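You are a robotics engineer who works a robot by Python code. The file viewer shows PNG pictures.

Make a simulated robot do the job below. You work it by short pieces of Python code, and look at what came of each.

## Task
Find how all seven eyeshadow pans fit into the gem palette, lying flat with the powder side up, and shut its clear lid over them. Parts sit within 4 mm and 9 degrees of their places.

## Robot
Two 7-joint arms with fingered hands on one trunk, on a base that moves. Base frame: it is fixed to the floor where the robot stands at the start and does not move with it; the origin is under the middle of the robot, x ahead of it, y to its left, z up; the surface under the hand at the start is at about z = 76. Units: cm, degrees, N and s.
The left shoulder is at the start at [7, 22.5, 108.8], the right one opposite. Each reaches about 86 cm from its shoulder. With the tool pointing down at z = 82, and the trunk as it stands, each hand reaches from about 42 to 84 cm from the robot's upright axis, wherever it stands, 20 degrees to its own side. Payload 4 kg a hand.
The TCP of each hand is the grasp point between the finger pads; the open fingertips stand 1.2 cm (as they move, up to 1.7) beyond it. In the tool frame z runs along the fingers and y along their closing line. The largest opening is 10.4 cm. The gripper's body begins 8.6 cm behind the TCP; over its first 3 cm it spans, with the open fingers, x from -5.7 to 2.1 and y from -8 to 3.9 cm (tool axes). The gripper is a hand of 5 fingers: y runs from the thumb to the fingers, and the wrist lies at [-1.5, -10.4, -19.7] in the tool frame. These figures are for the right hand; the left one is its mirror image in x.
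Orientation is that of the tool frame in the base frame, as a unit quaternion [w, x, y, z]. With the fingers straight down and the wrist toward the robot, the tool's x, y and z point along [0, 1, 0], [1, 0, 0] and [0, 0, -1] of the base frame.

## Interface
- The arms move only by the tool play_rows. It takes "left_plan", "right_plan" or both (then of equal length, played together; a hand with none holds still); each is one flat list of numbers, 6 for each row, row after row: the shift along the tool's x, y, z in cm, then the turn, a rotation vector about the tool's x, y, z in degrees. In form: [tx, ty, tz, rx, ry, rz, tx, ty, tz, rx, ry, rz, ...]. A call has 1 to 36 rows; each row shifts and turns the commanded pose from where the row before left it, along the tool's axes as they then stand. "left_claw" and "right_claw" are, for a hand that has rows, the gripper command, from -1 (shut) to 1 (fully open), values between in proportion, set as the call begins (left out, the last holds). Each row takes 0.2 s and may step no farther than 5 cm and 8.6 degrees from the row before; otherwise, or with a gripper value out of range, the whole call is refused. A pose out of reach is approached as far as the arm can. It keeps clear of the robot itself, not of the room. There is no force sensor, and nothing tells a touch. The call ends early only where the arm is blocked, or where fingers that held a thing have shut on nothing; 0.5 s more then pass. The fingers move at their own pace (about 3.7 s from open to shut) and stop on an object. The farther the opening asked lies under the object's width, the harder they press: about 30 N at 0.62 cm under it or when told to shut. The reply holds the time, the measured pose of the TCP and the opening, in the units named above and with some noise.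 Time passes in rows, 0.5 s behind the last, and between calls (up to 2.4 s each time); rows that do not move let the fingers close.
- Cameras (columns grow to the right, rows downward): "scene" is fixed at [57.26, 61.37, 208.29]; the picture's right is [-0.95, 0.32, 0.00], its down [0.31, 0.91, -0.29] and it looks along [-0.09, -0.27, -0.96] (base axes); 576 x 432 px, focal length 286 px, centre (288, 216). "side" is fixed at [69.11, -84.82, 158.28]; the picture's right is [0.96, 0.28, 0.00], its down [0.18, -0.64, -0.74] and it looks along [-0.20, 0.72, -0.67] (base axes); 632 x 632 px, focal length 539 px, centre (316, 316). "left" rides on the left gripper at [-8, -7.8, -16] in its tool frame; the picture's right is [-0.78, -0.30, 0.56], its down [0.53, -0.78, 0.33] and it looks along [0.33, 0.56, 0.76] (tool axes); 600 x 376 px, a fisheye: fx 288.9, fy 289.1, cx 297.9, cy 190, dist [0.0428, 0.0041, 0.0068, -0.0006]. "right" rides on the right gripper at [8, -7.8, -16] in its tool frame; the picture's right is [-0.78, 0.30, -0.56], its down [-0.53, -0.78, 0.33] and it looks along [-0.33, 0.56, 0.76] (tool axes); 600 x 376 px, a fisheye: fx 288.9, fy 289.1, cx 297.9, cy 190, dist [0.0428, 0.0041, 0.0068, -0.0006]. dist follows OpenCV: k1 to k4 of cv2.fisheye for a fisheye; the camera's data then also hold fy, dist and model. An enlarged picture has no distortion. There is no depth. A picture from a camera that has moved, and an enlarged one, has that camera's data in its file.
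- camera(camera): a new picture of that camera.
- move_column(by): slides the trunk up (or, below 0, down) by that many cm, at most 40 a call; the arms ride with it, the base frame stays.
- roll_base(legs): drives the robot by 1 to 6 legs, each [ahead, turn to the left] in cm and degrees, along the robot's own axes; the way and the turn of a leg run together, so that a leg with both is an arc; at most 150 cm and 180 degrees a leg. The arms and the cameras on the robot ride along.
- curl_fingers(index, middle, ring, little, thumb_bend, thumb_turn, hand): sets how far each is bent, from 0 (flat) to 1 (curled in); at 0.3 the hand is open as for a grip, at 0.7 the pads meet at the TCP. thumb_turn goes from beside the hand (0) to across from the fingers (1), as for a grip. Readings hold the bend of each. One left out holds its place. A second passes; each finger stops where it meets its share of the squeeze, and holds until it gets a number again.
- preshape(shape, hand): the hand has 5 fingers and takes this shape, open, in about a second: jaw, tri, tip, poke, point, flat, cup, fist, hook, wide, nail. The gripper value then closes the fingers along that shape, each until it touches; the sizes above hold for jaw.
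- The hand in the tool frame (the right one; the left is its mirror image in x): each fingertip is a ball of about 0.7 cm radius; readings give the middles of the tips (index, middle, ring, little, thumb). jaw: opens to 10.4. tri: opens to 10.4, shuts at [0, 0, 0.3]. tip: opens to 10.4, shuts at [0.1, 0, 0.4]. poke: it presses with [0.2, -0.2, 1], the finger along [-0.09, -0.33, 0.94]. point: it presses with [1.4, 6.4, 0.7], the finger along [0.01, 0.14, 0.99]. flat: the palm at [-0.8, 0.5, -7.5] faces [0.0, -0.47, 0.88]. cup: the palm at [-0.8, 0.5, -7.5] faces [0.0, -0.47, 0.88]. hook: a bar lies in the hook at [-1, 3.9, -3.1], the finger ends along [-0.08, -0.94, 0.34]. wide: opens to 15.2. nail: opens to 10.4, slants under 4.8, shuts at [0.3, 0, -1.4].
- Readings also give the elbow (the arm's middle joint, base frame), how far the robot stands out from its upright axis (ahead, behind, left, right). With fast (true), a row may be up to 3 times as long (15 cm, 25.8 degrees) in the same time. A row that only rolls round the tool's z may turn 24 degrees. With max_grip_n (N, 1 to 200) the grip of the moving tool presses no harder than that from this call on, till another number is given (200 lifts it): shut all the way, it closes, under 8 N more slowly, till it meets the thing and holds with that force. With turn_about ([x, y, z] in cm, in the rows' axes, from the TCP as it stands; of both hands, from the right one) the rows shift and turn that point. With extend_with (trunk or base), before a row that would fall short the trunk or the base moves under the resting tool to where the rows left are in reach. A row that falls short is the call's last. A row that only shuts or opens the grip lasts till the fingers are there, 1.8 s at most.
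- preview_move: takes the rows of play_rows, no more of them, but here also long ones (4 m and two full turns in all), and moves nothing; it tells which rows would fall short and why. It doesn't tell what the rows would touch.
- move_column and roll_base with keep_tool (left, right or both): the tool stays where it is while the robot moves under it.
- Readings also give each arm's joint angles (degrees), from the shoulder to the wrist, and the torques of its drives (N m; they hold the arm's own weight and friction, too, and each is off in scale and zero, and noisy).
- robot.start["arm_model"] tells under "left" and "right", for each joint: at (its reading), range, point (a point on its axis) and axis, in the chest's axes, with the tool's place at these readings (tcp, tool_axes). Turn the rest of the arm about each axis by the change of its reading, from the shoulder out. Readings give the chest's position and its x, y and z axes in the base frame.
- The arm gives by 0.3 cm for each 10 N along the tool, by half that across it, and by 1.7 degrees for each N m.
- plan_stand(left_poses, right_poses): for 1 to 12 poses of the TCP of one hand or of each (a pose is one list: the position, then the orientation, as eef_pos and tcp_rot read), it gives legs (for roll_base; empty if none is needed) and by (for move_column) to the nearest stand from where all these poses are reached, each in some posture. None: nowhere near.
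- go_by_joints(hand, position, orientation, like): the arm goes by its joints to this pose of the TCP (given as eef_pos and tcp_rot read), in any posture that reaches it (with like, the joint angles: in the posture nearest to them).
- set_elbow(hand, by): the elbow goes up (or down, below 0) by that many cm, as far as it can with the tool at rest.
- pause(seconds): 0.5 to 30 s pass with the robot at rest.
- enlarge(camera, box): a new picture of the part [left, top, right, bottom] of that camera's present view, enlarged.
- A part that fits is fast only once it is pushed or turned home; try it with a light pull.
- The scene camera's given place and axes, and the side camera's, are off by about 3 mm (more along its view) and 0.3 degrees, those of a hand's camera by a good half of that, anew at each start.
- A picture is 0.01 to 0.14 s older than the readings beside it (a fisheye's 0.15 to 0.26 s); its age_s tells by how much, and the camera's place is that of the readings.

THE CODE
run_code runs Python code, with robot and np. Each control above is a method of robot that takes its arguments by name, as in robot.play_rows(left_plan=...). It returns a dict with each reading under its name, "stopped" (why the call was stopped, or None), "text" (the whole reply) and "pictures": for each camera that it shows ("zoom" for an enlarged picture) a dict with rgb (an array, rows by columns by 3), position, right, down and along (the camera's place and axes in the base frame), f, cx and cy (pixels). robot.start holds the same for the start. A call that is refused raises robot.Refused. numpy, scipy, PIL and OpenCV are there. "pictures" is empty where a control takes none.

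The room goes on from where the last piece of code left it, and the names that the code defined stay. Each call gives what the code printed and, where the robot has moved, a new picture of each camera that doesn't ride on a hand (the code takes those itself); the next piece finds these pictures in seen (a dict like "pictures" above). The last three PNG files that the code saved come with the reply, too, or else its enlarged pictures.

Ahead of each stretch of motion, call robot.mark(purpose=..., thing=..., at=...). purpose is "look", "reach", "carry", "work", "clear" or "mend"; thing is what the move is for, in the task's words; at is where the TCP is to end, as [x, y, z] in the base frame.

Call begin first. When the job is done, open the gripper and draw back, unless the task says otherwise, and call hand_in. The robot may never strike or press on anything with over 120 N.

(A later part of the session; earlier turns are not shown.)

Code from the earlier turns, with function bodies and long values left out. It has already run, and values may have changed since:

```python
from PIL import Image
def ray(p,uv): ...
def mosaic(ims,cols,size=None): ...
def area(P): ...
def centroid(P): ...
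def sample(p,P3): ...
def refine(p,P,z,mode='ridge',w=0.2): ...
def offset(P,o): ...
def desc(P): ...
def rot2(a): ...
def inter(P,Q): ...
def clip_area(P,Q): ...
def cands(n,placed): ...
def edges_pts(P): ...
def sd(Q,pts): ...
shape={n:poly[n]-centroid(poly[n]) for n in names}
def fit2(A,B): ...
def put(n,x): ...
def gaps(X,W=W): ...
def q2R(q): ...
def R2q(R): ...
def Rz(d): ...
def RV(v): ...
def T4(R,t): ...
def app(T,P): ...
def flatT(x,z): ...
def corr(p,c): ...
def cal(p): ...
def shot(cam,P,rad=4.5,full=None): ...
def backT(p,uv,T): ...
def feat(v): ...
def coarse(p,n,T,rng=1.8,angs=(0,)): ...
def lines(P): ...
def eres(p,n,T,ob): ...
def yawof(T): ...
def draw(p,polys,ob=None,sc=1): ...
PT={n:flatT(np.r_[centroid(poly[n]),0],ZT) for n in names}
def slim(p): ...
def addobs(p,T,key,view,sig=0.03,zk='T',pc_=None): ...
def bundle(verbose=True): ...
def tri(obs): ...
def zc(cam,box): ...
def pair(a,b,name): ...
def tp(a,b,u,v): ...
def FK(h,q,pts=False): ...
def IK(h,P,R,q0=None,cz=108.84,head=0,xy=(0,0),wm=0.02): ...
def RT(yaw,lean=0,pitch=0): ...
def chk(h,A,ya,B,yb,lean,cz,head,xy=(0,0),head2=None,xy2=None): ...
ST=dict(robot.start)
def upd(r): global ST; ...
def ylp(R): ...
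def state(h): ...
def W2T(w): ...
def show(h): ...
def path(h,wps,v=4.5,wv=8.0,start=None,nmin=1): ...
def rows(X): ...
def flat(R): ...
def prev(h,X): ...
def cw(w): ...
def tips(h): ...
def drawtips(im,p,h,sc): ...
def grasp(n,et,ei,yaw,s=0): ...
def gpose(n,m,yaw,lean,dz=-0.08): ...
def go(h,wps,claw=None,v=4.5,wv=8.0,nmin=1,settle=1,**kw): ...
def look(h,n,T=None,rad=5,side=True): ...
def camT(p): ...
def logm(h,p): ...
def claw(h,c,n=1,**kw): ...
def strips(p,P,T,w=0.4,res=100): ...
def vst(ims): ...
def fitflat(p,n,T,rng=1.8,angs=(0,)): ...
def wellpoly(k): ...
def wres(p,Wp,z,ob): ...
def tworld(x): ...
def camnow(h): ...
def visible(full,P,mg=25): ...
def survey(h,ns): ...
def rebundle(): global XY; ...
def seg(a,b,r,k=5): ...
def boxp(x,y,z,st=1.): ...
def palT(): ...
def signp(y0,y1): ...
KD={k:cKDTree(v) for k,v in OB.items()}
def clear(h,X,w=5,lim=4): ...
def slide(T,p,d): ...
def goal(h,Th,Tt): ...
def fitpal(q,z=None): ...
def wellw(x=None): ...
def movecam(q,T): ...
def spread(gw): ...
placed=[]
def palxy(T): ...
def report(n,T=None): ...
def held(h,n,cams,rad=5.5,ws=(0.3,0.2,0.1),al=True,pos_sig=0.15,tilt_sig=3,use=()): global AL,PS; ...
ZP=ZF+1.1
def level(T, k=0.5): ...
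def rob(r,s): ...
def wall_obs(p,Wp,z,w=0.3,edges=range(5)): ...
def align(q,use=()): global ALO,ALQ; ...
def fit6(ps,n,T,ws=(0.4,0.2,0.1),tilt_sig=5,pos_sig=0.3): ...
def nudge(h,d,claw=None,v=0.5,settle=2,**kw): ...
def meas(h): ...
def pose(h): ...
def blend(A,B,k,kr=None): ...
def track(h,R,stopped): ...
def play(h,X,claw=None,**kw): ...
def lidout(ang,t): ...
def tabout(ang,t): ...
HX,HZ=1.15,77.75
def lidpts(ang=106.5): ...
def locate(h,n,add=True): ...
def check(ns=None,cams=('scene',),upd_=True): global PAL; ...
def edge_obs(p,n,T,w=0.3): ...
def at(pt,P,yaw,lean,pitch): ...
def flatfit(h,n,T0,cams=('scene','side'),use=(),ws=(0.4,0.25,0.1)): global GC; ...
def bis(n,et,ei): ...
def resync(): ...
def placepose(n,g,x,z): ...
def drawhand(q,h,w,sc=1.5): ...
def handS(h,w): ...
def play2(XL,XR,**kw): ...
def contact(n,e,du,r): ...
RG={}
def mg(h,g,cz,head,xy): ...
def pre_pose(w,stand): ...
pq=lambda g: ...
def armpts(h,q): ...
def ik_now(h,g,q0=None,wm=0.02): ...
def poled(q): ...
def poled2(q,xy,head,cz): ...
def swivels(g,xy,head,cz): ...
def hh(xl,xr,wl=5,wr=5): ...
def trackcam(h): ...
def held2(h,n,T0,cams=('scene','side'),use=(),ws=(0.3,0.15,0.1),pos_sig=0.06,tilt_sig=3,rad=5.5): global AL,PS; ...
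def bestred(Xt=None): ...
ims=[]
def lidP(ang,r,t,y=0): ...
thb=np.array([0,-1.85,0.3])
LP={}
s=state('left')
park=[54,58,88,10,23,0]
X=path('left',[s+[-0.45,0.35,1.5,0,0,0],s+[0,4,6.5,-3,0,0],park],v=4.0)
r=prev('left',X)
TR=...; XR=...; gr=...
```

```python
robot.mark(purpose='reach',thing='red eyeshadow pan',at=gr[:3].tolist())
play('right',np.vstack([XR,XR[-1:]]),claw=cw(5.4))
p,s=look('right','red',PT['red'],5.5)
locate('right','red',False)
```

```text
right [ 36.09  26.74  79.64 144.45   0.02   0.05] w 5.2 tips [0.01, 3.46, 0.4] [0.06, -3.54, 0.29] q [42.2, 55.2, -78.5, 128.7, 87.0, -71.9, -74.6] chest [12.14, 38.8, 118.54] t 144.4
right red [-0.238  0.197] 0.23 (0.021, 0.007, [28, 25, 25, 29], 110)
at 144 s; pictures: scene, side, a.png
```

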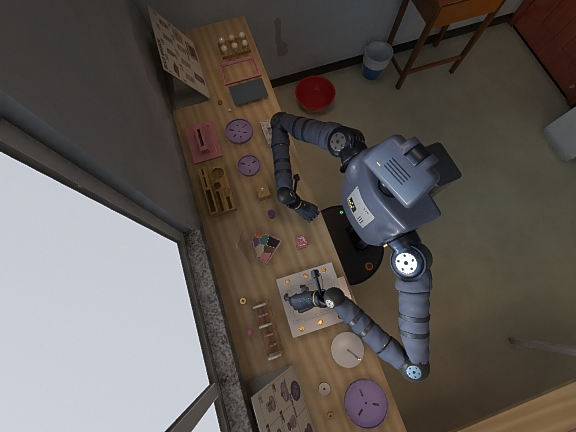

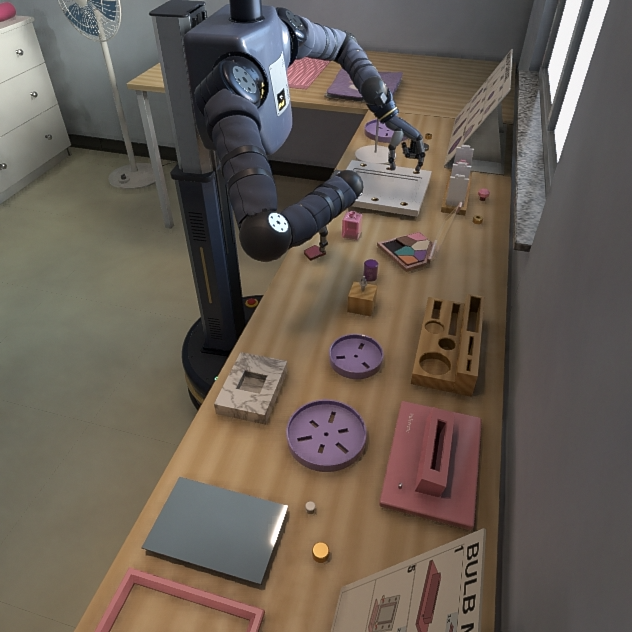

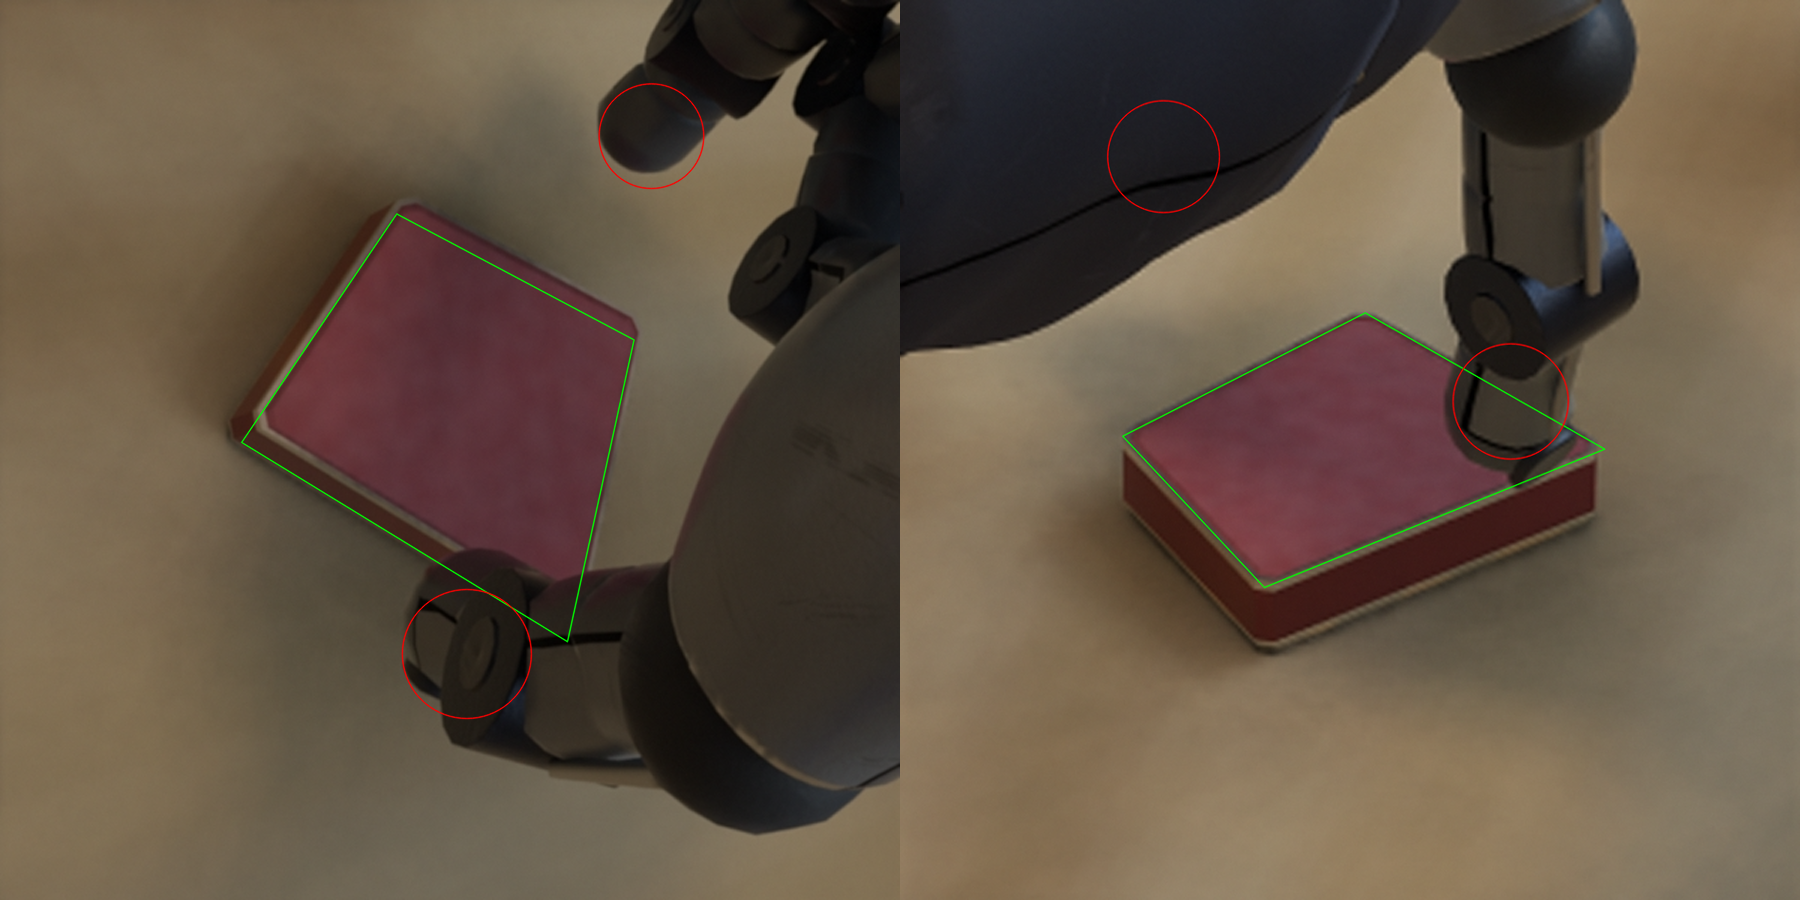

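```python
go('right',[gr+[0,0,0.04,0,0,0]],v=1.2,settle=0)
claw('right',-1,max_grip_n=8)
p,s=look('right','red',PT['red'],5)
Th,obs=fit6([cal(p)],'red',PT['red'],pos_sig=0.05); GC=np.linalg.inv(camT(cal(p)))@Th
Ts,obs=fit6([cal(s)],'red',PT['red'],pos_sig=0.02,tilt_sig=1)
print(Th[:3,3]-PT['red'][:3,3], Ts[:3,3]-PT['red'][:3,3])
gp=goal('right',level(Ts,0.0),flatT(tworld(TR),ZP+2.2)); print(gp); s0=state('right')
XR=path('right',[s0+[0,0,2.2,0,0,0],[40,26.8,85,130,0,0],[49,30,87,85,0,0],gp+[-1.0,-0.6,2.5,4,0,0],gp],v=3.6); print(len(XR)); clear('right',XR,4,6); prev('right',XR)
Tin=np.linalg.inv(pose('right'))@Ts
print([round(min(KD[k].query(app(W2T(x)@Tin,shape['red'])-[0,0,1.1])[0].min() for k in('bottle','cyl')),1) for x in XR])
```

```text
right [ 36.11  26.75  77.28 144.41  -0.     0.  ] w 5.2 tips [0.01, 3.46, 0.4] [0.06, -3.54, 0.29] q [40.1, 54.2, -79.8, 125.4, 84.9, -70.2, -77.0] chest [12.14, 38.79, 118.55] t 145.5
right [ 36.11  26.75  77.28 144.41  -0.     0.  ] w 3.65 tips [0.08, 2.37, 0.41] [0.03, -2.62, 0.28] q [40.1, 54.2, -79.8, 125.5, 84.9, -70.2, -77.0] chest [12.14, 38.79, 118.54] t 147.0
fit red [35.993 26.792 76.835] yaw -0.19 normal [ 0.4 -0.6] d 0.0 res [('right', 0.008, [28, 25, 23, 23])]
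fit red [36.172 26.763 76.833] yaw 0.22 normal [-0.1  0.2] d -0.004 res [('side', 0.011, [28, 25, 18, 11])]
[-0.27431471  0.16351974  0.0020636 ] [-0.0947241   0.13438993  0.00013938]
[55.86000325 34.18086303 80.40073675 48.38669331  0.00000034 -0.00000068]
17
clearance {'bottle': (4.9, 9, [0.0, 3.0, 0.0])}
every row is in reach
right fingertips at the last pose, as now bent (base frame): [[57.4, 36.0, 80.0], [56.2, 33.4, 85.7], [57.2, 31.9, 86.4], [58.1, 31.2, 87.0], [54.1, 32.2, 80.1]]
[np.float64(8.5), np.float64(8.4), np.float64(8.0), np.float64(6.8), np.float64(6.3), np.float64(6.2), np.float64(6.0), np.float64(5.8), np.float64(5.9), np.float64(5.3), np.float64(4.9), np.float64(4.9), np.float64(5.4), np.float64(5.7), np.float64(6.2), np.float64(6.8), np.float64(7.1)]
at 147 s; pictures: scene, side, a.png
```

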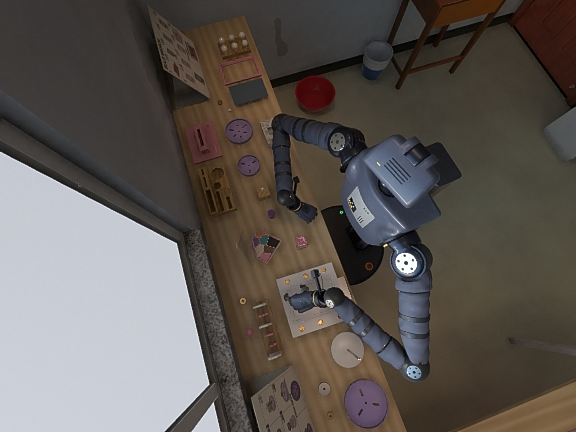

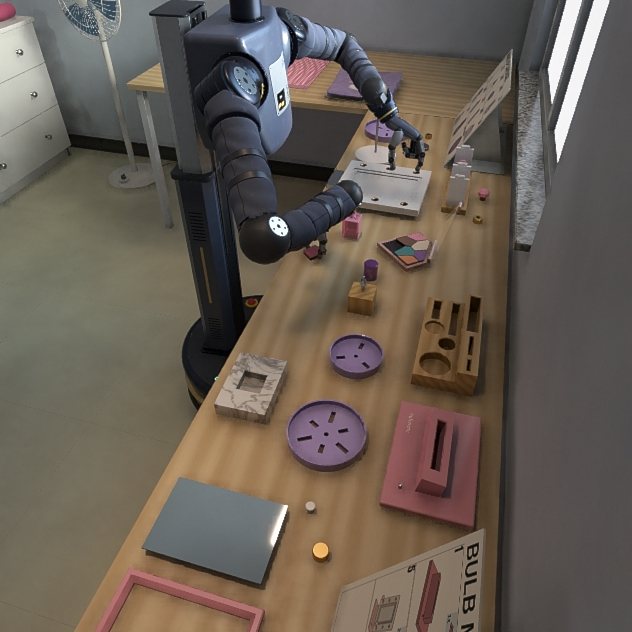

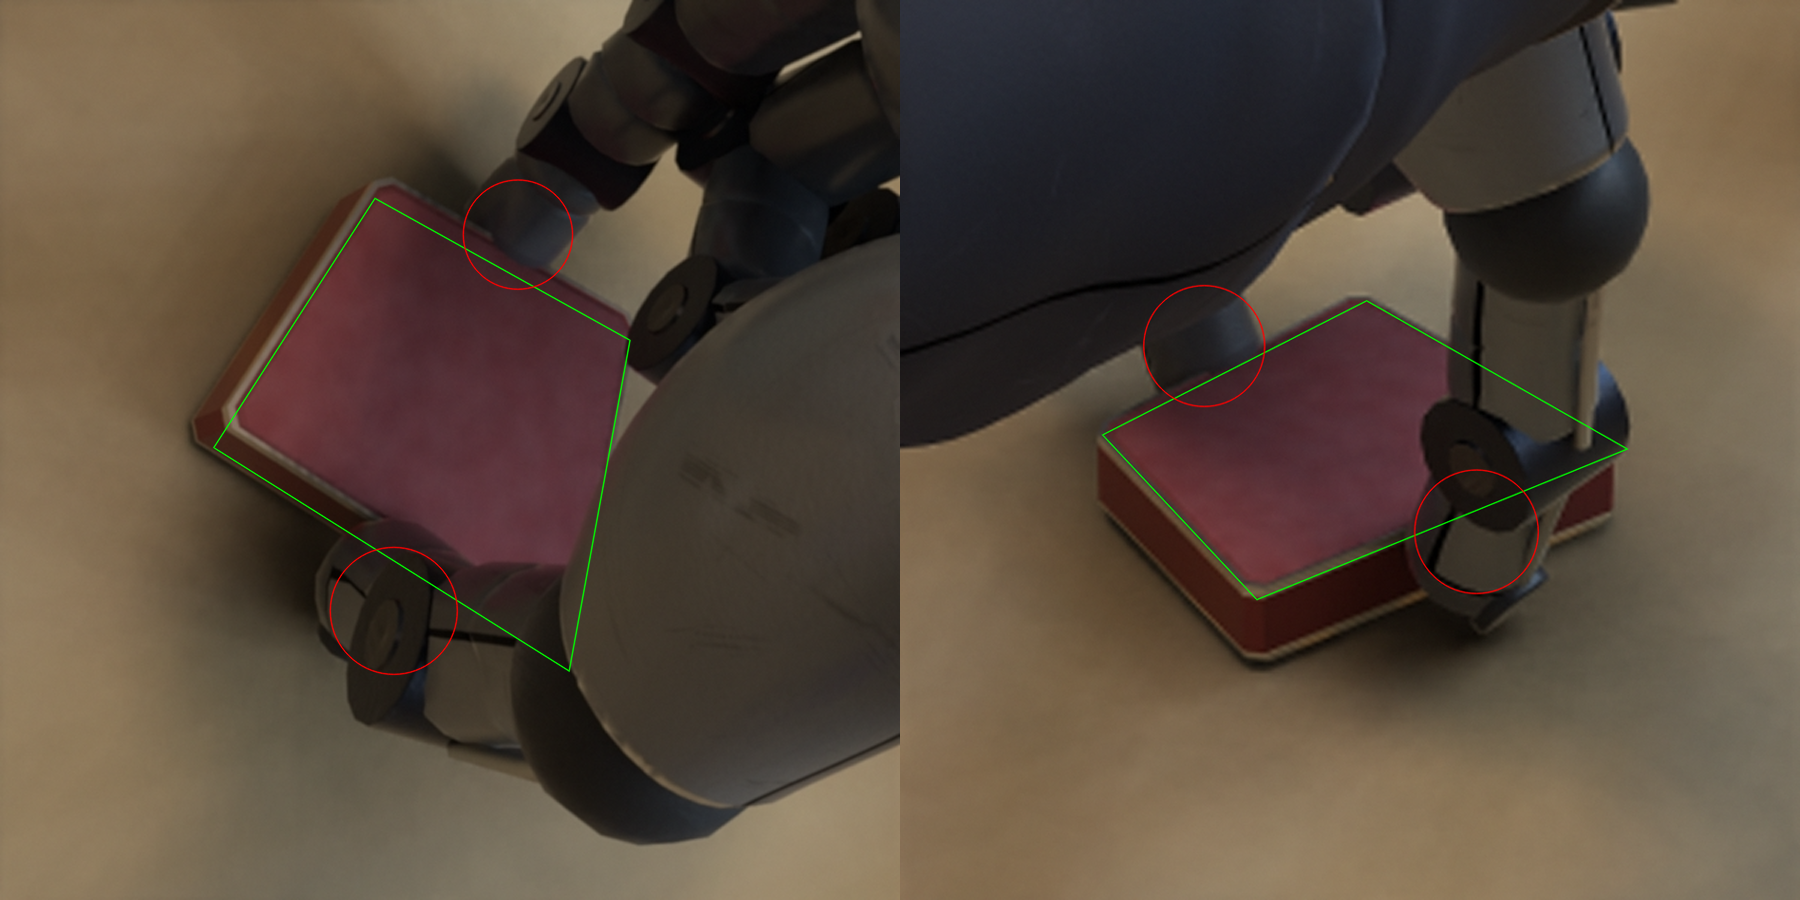

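```python
robot.mark(purpose='carry',thing='red eyeshadow pan',at=[55.86,34.18,79.1])
play('right',np.vstack([XR,XR[-1:],XR[-1:]]))
T3=held2('right','red',flatT(tworld(TR),ZP+2.2),use=['pink','brown','cream'],ws=(0.4,0.2,0.1),pos_sig=0.12); report('red',T3)
print((camT(PS['right'])@GC)[:3,3])
```

```text
right [55.81 34.14 80.35 48.44 -0.11  0.04] w 3.57 tips [0.08, 2.37, 0.41] [0.03, -2.62, 0.28] q [38.1, 44.8, -66.1, 120.3, 36.8, -59.7, 26.6] chest [12.07, 38.81, 118.37] t 150.8
align right [-0.025 -0.083 -0.115 -0.014  0.011  0.037] 0.011 [10  0  0  1 14]
align right [ 0.036  0.017 -0.039 -0.012  0.009  0.01 ] 0.008 [10  0  0  1 14]
fit red [55.696 34.047 80.002] yaw -95.37 normal [0.7 0.1] d -0.0 res [('right', 0.007, [28, 25, 22, 21]), ('scene', 0.009, [8, 25, 11]), ('side', 0.008, [28, 14, 18, 29])]
red off target [-0.01 -0.07] 0.4 gaps {'e0-brown': [0.31, 0.33], 'e1-W': [0.08, 0.11], 'e2-W': [-0.04, -0.0], 'e3-teal': [0.24, 0.29]}
[55.72132867 34.01191415 80.00480643]
at 151 s; pictures: scene, side, a.png
```

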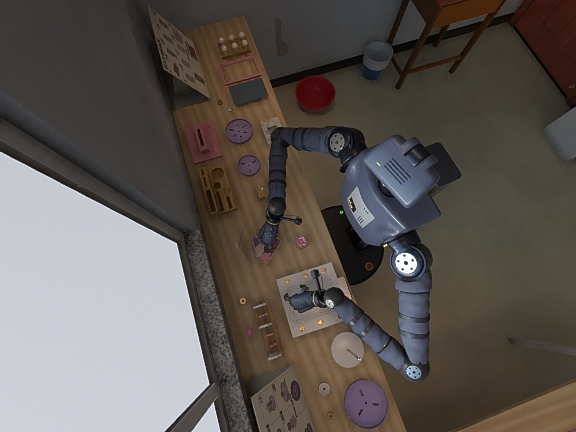

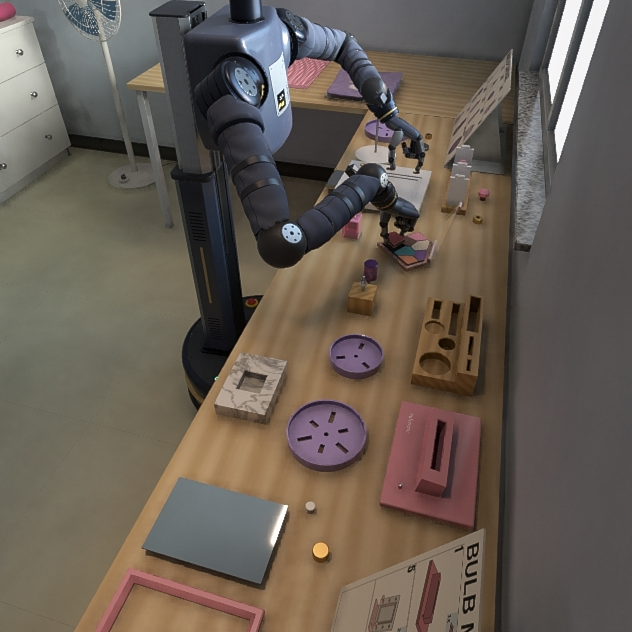

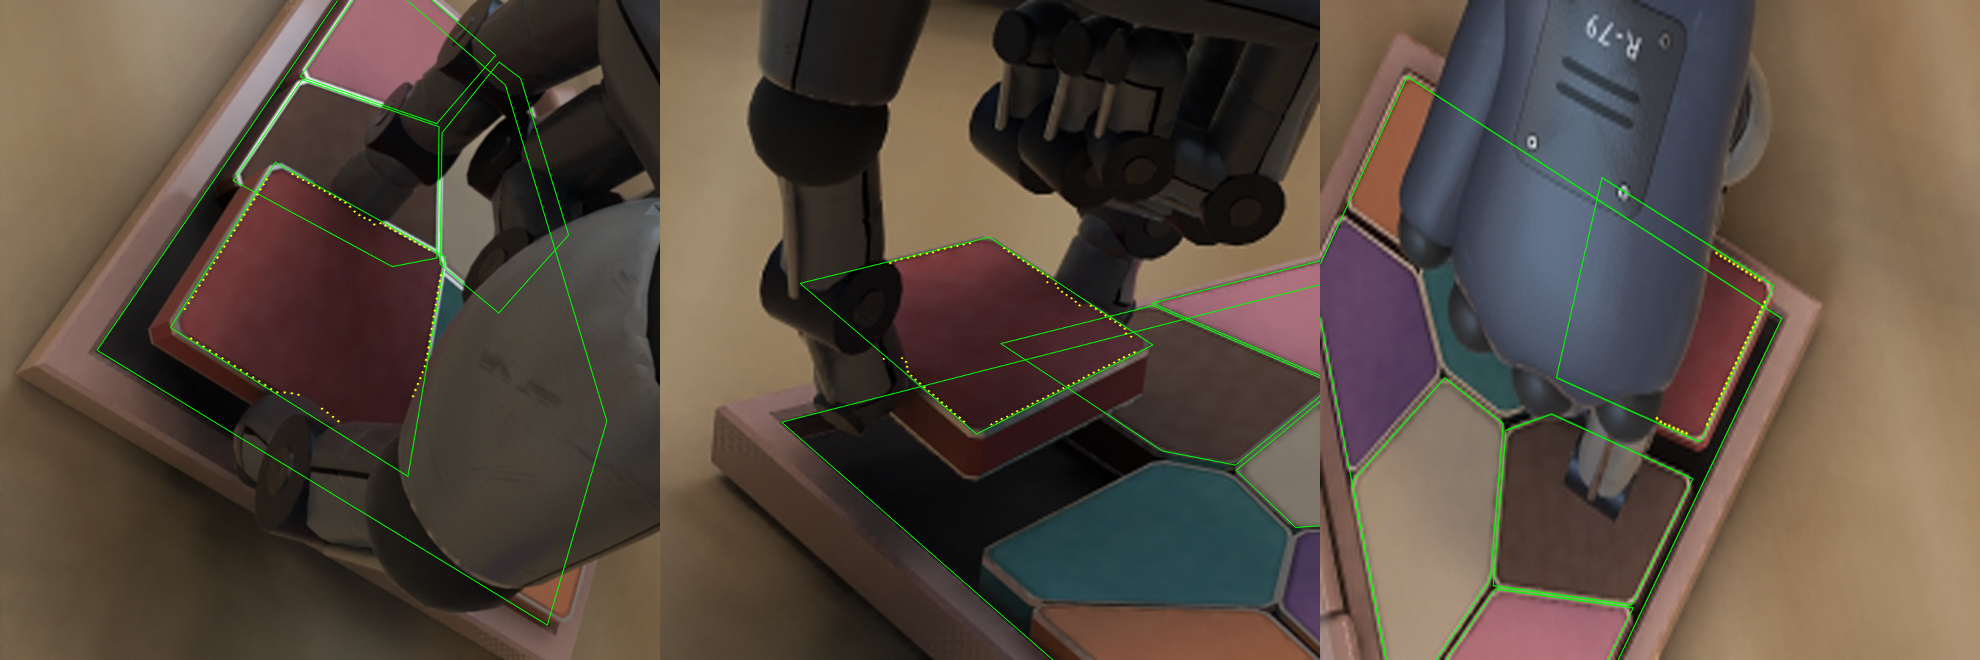

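```python
TT=TR+[-0.02,0,0]
g=goal('right',level(T3,0.0),flatT(tworld(TT),78.98)); print(g-state('right'))
go('right',[g],v=0.6,settle=2)
T3=held2('right','red',flatT(tworld(TT),78.98),use=['pink','brown','cream'],pos_sig=0.1); report('red',T3)
```

```text
[ 0.15596582  0.06796271 -1.02237263 -0.43485992  0.00001201 -0.00001563]
right [56.03 34.22 79.34 48.   -0.11  0.04] w 3.57 tips [0.08, 2.37, 0.41] [0.03, -2.62, 0.28] q [37.3, 44.1, -66.4, 118.7, 35.6, -58.7, 26.6] chest [12.07, 38.81, 118.37] t 152.1
align right [-0.027 -0.157 -0.01  -0.004 -0.007  0.027] 0.005 [10  0  0  0 14]
align right [-0.004 -0.002  0.006 -0.006 -0.003  0.004] 0.005 [10  0  0  0 14]
fit red [55.964 34.172 78.969] yaw -95.83 normal [0.8 0.1] d -0.0 res [('right', 0.006, [28, 25, 19, 21]), ('scene', 0.005, [8, 25, 12]), ('side', 0.007, [28, 14, 18, 29])]
red off target [0.25 0.06] -0.0 gaps {'e0-brown': [0.06, 0.05], 'e1-W': [0.17, 0.17], 'e2-W': [0.26, 0.26], 'e3-teal': [0.11, 0.13]}
at 152 s; pictures: scene, side, a.png
```

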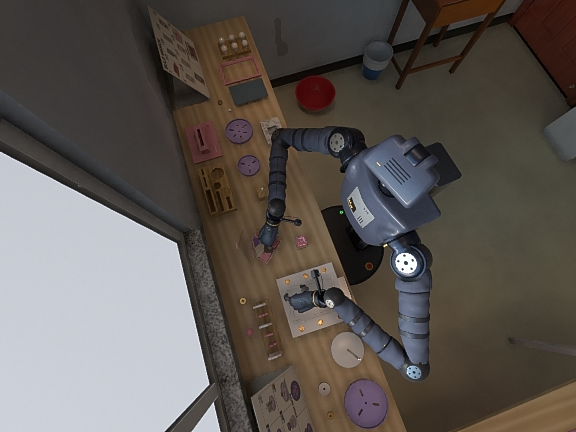

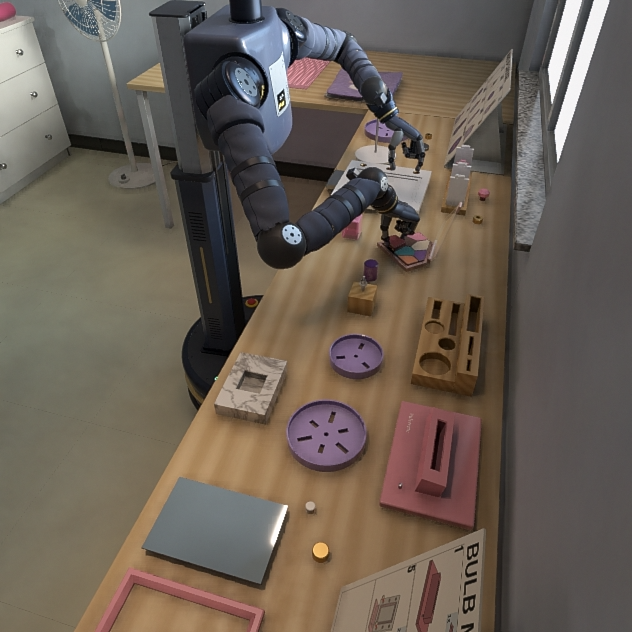

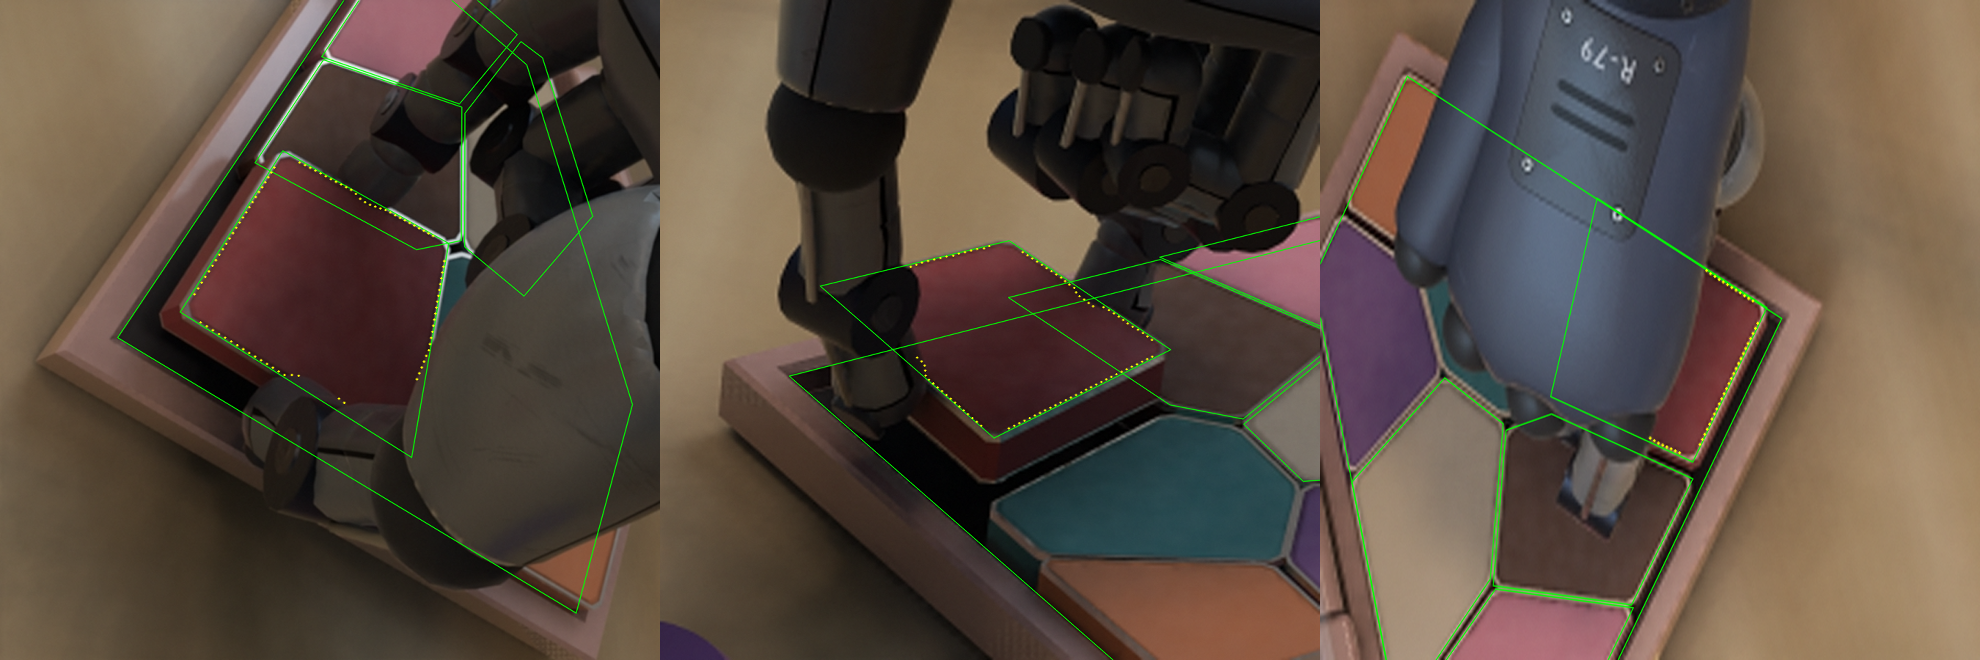

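```python
nudge('right',[-0.09,-0.05,-0.28],v=0.3,settle=1)
robot.mark(purpose='clear',thing='red eyeshadow pan',at=state('right')[:3].tolist())
claw('right',cw(4.5))
T3=held2('right','red',flatT(tworld(TT),ZP),use=['pink','brown','cream'],ws=(0.4,0.2,0.1),pos_sig=0.2); report('red',T3)
```

```text
right [55.94 34.17 79.06 48.   -0.11  0.04] w 3.53 tips [-0.03, 2.36, 0.41] [0.11, -2.62, 0.4] q [37.0, 44.2, -66.4, 118.7, 35.2, -58.4, 26.7] chest [12.05, 38.81, 118.38] t 153.0
right [55.94 34.17 79.06 48.   -0.11  0.04] w 4.33 tips [0.07, 2.9, 0.41] [0.08, -2.98, 0.25] q [36.9, 44.2, -66.4, 118.8, 35.2, -58.3, 26.7] chest [12.02, 38.79, 118.38] t 154.3
align right [-0.108 -0.283  0.002  0.016 -0.018  0.028] 0.011 [ 0  0  1  0 16]
align right [-0.021 -0.008  0.022  0.006 -0.003 -0.012] 0.01 [ 0  0  0  0 16]
fit red [55.741 34.048 77.772] yaw -95.51 normal [-0.   0.1] d -0.009 res [('right', 0.005, [28, 25, 29, 26]), ('scene', 0.008, [9, 25, 12]), ('side', 0.014, [28, 16, 21, 29])]
red off target [ 0.04 -0.07] 0.3 gaps {'e0-brown': [0.29, 0.3], 'e1-W': [0.12, 0.13], 'e2-W': [-0.0, 0.03], 'e3-teal': [0.21, 0.25]}
at 154 s; pictures: scene, side, a.png
```

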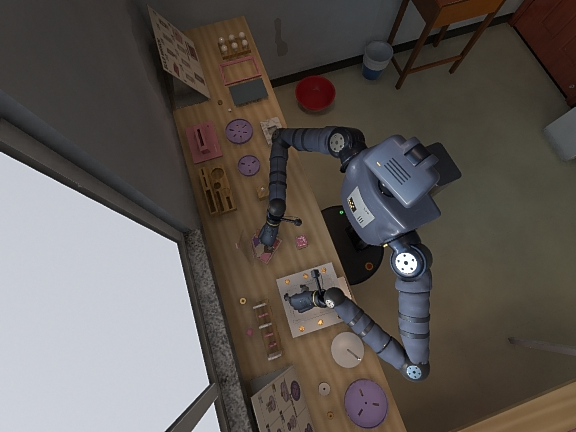

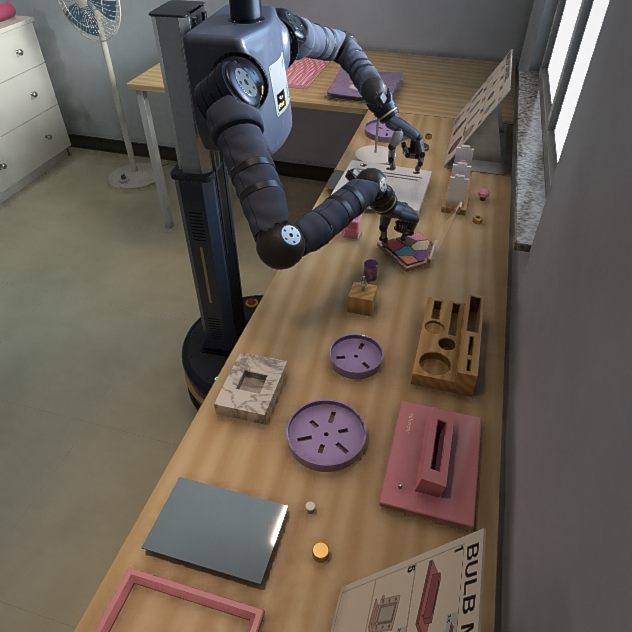

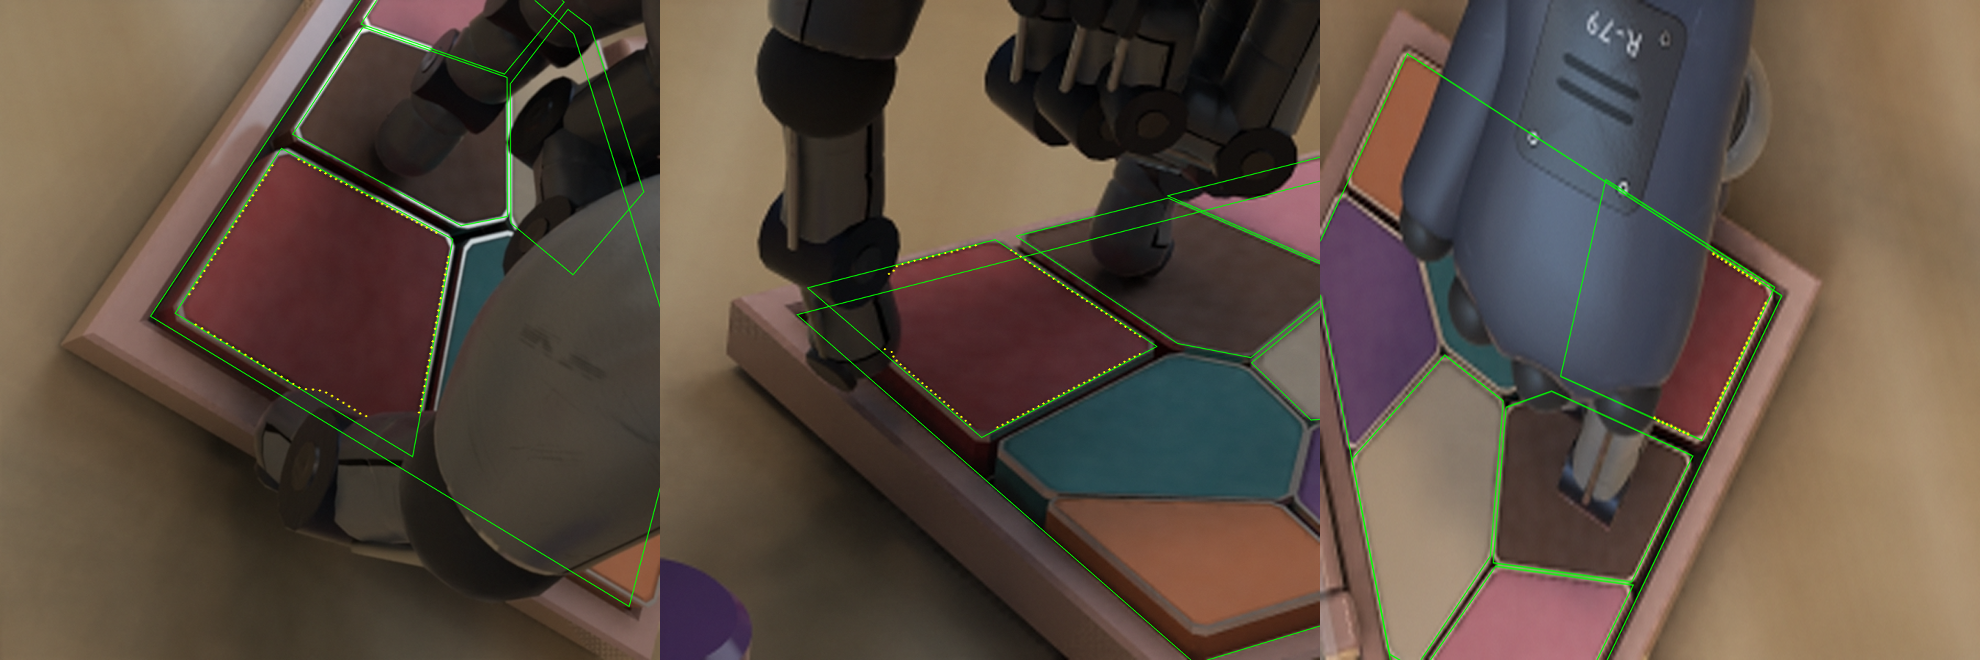

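```python
placed.append('red'); PT['red']=flatT(np.r_[T3[:2,3],np.radians(yawof(T3))],ZP)
ims=[]; Q={}
for c,P,rad in [('side',lidP(106.5,14.3,0.2),3),('scene',lidP(106.5,14.3,0.2),3),('side',lidP(0,0,0),6),('scene',lidP(0,0,0),6)]:
    q=cal(shot(c,P,rad)); Q[c,rad]=q
    ims.append(draw(q,[tabout(106.5,0.0),tabout(106.5,0.5),np.array([lidP(0,0,0,-4.2),lidP(0,0,0,4.2)])],None,1.5))
Image.fromarray(mosaic(ims,2,(900,900))).save('a.png'); print(HX,HZ,lidP(106.5,14.3,0.25))
```

```text
1.15 77.75 [69.98560923 33.75019331 91.39011837]
at 154 s; pictures: a.png
```

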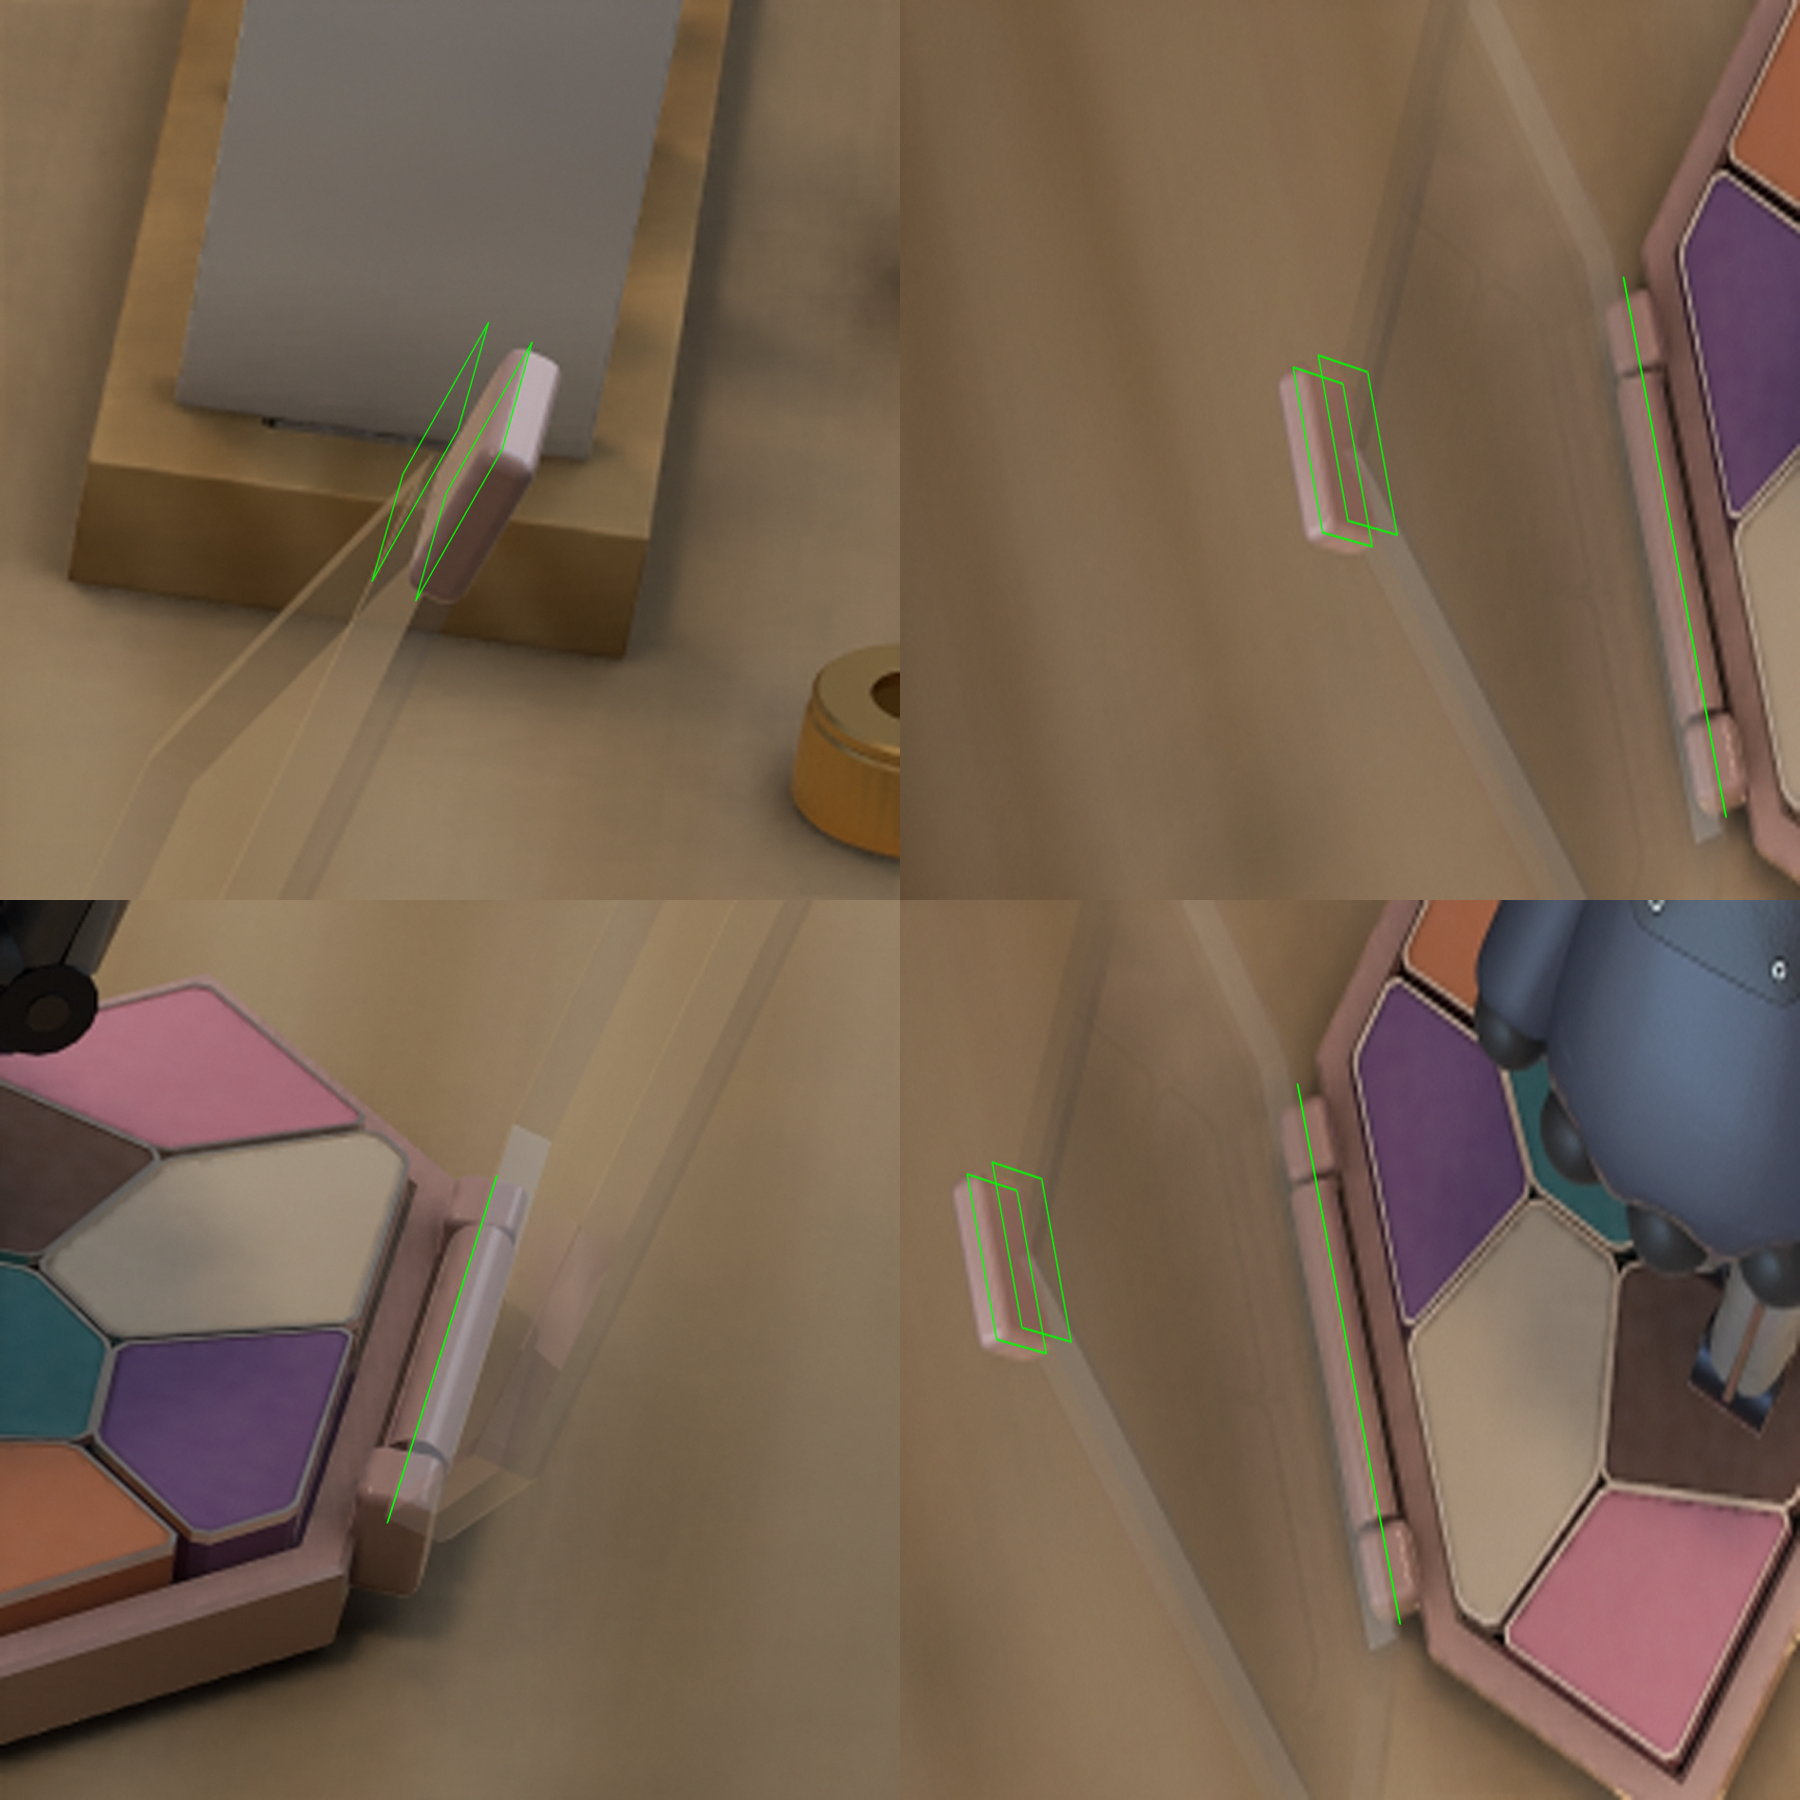

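```python
def lidc(P,ang):
    p=app(np.linalg.inv(palT()),np.asarray(P,float)); a=np.radians(ang); dx,dz=p[...,0]-HX,p[...,2]-HZ
    return np.stack([-dx*np.cos(a)+dz*np.sin(a),dx*np.sin(a)+dz*np.cos(a),p[...,1]],-1)
TI,TB=np.array([0.05,1.6,0.4]),np.array([0.05,-1.7,0.3])
def ori(a): return np.interp(a,[0,106.5],[22,10]),np.interp(a,[0,106.5],[-12,-8]),np.interp(a,[0,25,70,106.5],[-28,-28,-14,10])
def cage(a,rt=14.65,tc=0.63):
    o=ori(a); R=RT(*o); c=lidc(lidP(a,0,0)+R@(TI-TB),a)
    return at(TB,lidP(a,rt,tc-c[1]/2,-c[2]/2),*o)
q=np.array(ST['right_joint angles'])
for a in (106.5,90,70,50,30,15,5):
    x=cage(a); q,e,m=ik_now('right',x,q); print(a,x.round(1),lidc(app(W2T(x),np.array([TI,TB])),a).round(2).tolist(),round(m),round(e,2),hh(state('left'),x)[0]); 
clear('right',np.array([cage(a) for a in (30,15,5,2)]),1.8,8)
c0=cage(106.5); up=np.r_[lidP(106.5,1,0)-lidP(106.5,0,0),0,0,0]; s=state('right')
XA=path('right',[s+[0,0,2.2,0,0,0],[60,34,90,30,-4,4],c0+up*4.0+[-3.3,0,0,3,0,-1],c0+up*2.4,c0],v=3.2); print(len(XA)); clear('right',XA,1.9,4)
print(np.array([lidc(app(W2T(x),np.array([TI,TB])),106.5)[:,:2].ravel() for x in XA]).round(2)); r=prev('right',XA)
```

```text
106.5 [70.6 33.7 92.1 10.  -8.  10. ] [[14.9, 2.23, 0.4], [14.65, -0.97, -0.4]] 30 0.0 21.2
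90 [66.4 33.8 92.7 11.9 -8.6 -0.8] [[14.6, 2.23, 0.42], [14.65, -0.97, -0.42]] 29 0.0 16.8
70 [ 61.3  34.   91.9  14.1  -9.4 -14. ] [[14.23, 2.21, 0.41], [14.65, -0.95, -0.41]] 13 0.0 14.5
50 [ 57.1  34.2  89.3  16.4 -10.1 -20.2] [[13.5, 2.12, 0.42], [14.65, -0.86, -0.42]] 7 0.0 15.7
30 [ 54.1  34.4  85.5  18.6 -10.9 -26.4] [[12.83, 1.94, 0.42], [14.65, -0.68, -0.42]] 8 0.0 19.1
15 [ 52.8  34.4  82.2  20.3 -11.4 -28. ] [[12.28, 1.69, 0.45], [14.65, -0.43, -0.45]] 12 0.0 21.2
5 [ 52.4  34.4  79.9  21.4 -11.8 -28. ] [[11.96, 1.47, 0.47], [14.65, -0.21, -0.47]] 16 0.0 21.2
clearance {'bottle': (3.0, 3, [0.0, -3.0, -7.0]), 'cyl': (5.2, 3, [-4.0, -1.0, -5.0])}
12
clearance {'lid': (0.0, 10, [0.0, -2.0, 0.0])}
[[ -1.62  -8.67  -2.11 -10.71]
 [ -0.43  -9.02  -0.93 -11.06]
 [  1.97  -9.55   1.48 -11.62]
 [  5.05  -9.26   4.55 -11.56]
 [  8.03  -8.36   7.55 -10.94]
 [ 10.9   -7.16  10.45  -9.95]
 [ 13.61  -5.65  13.2   -8.59]
 [ 16.07  -3.77  15.71  -6.82]
 [ 17.88  -1.28  17.58  -4.42]
 [ 17.73   1.76  17.48  -1.43]
 [ 15.91   2.41  15.66  -0.78]
 [ 14.9    2.23  14.65  -0.97]]
every row is in reach
right fingertips at the last pose, as now bent (base frame): [[73.3, 34.2, 91.3], [71.6, 32.2, 97.8], [71.9, 30.4, 98.3], [72.1, 29.1, 98.6], [67.6, 33.1, 92.4]]
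at 154 s; pictures: scene, side
```

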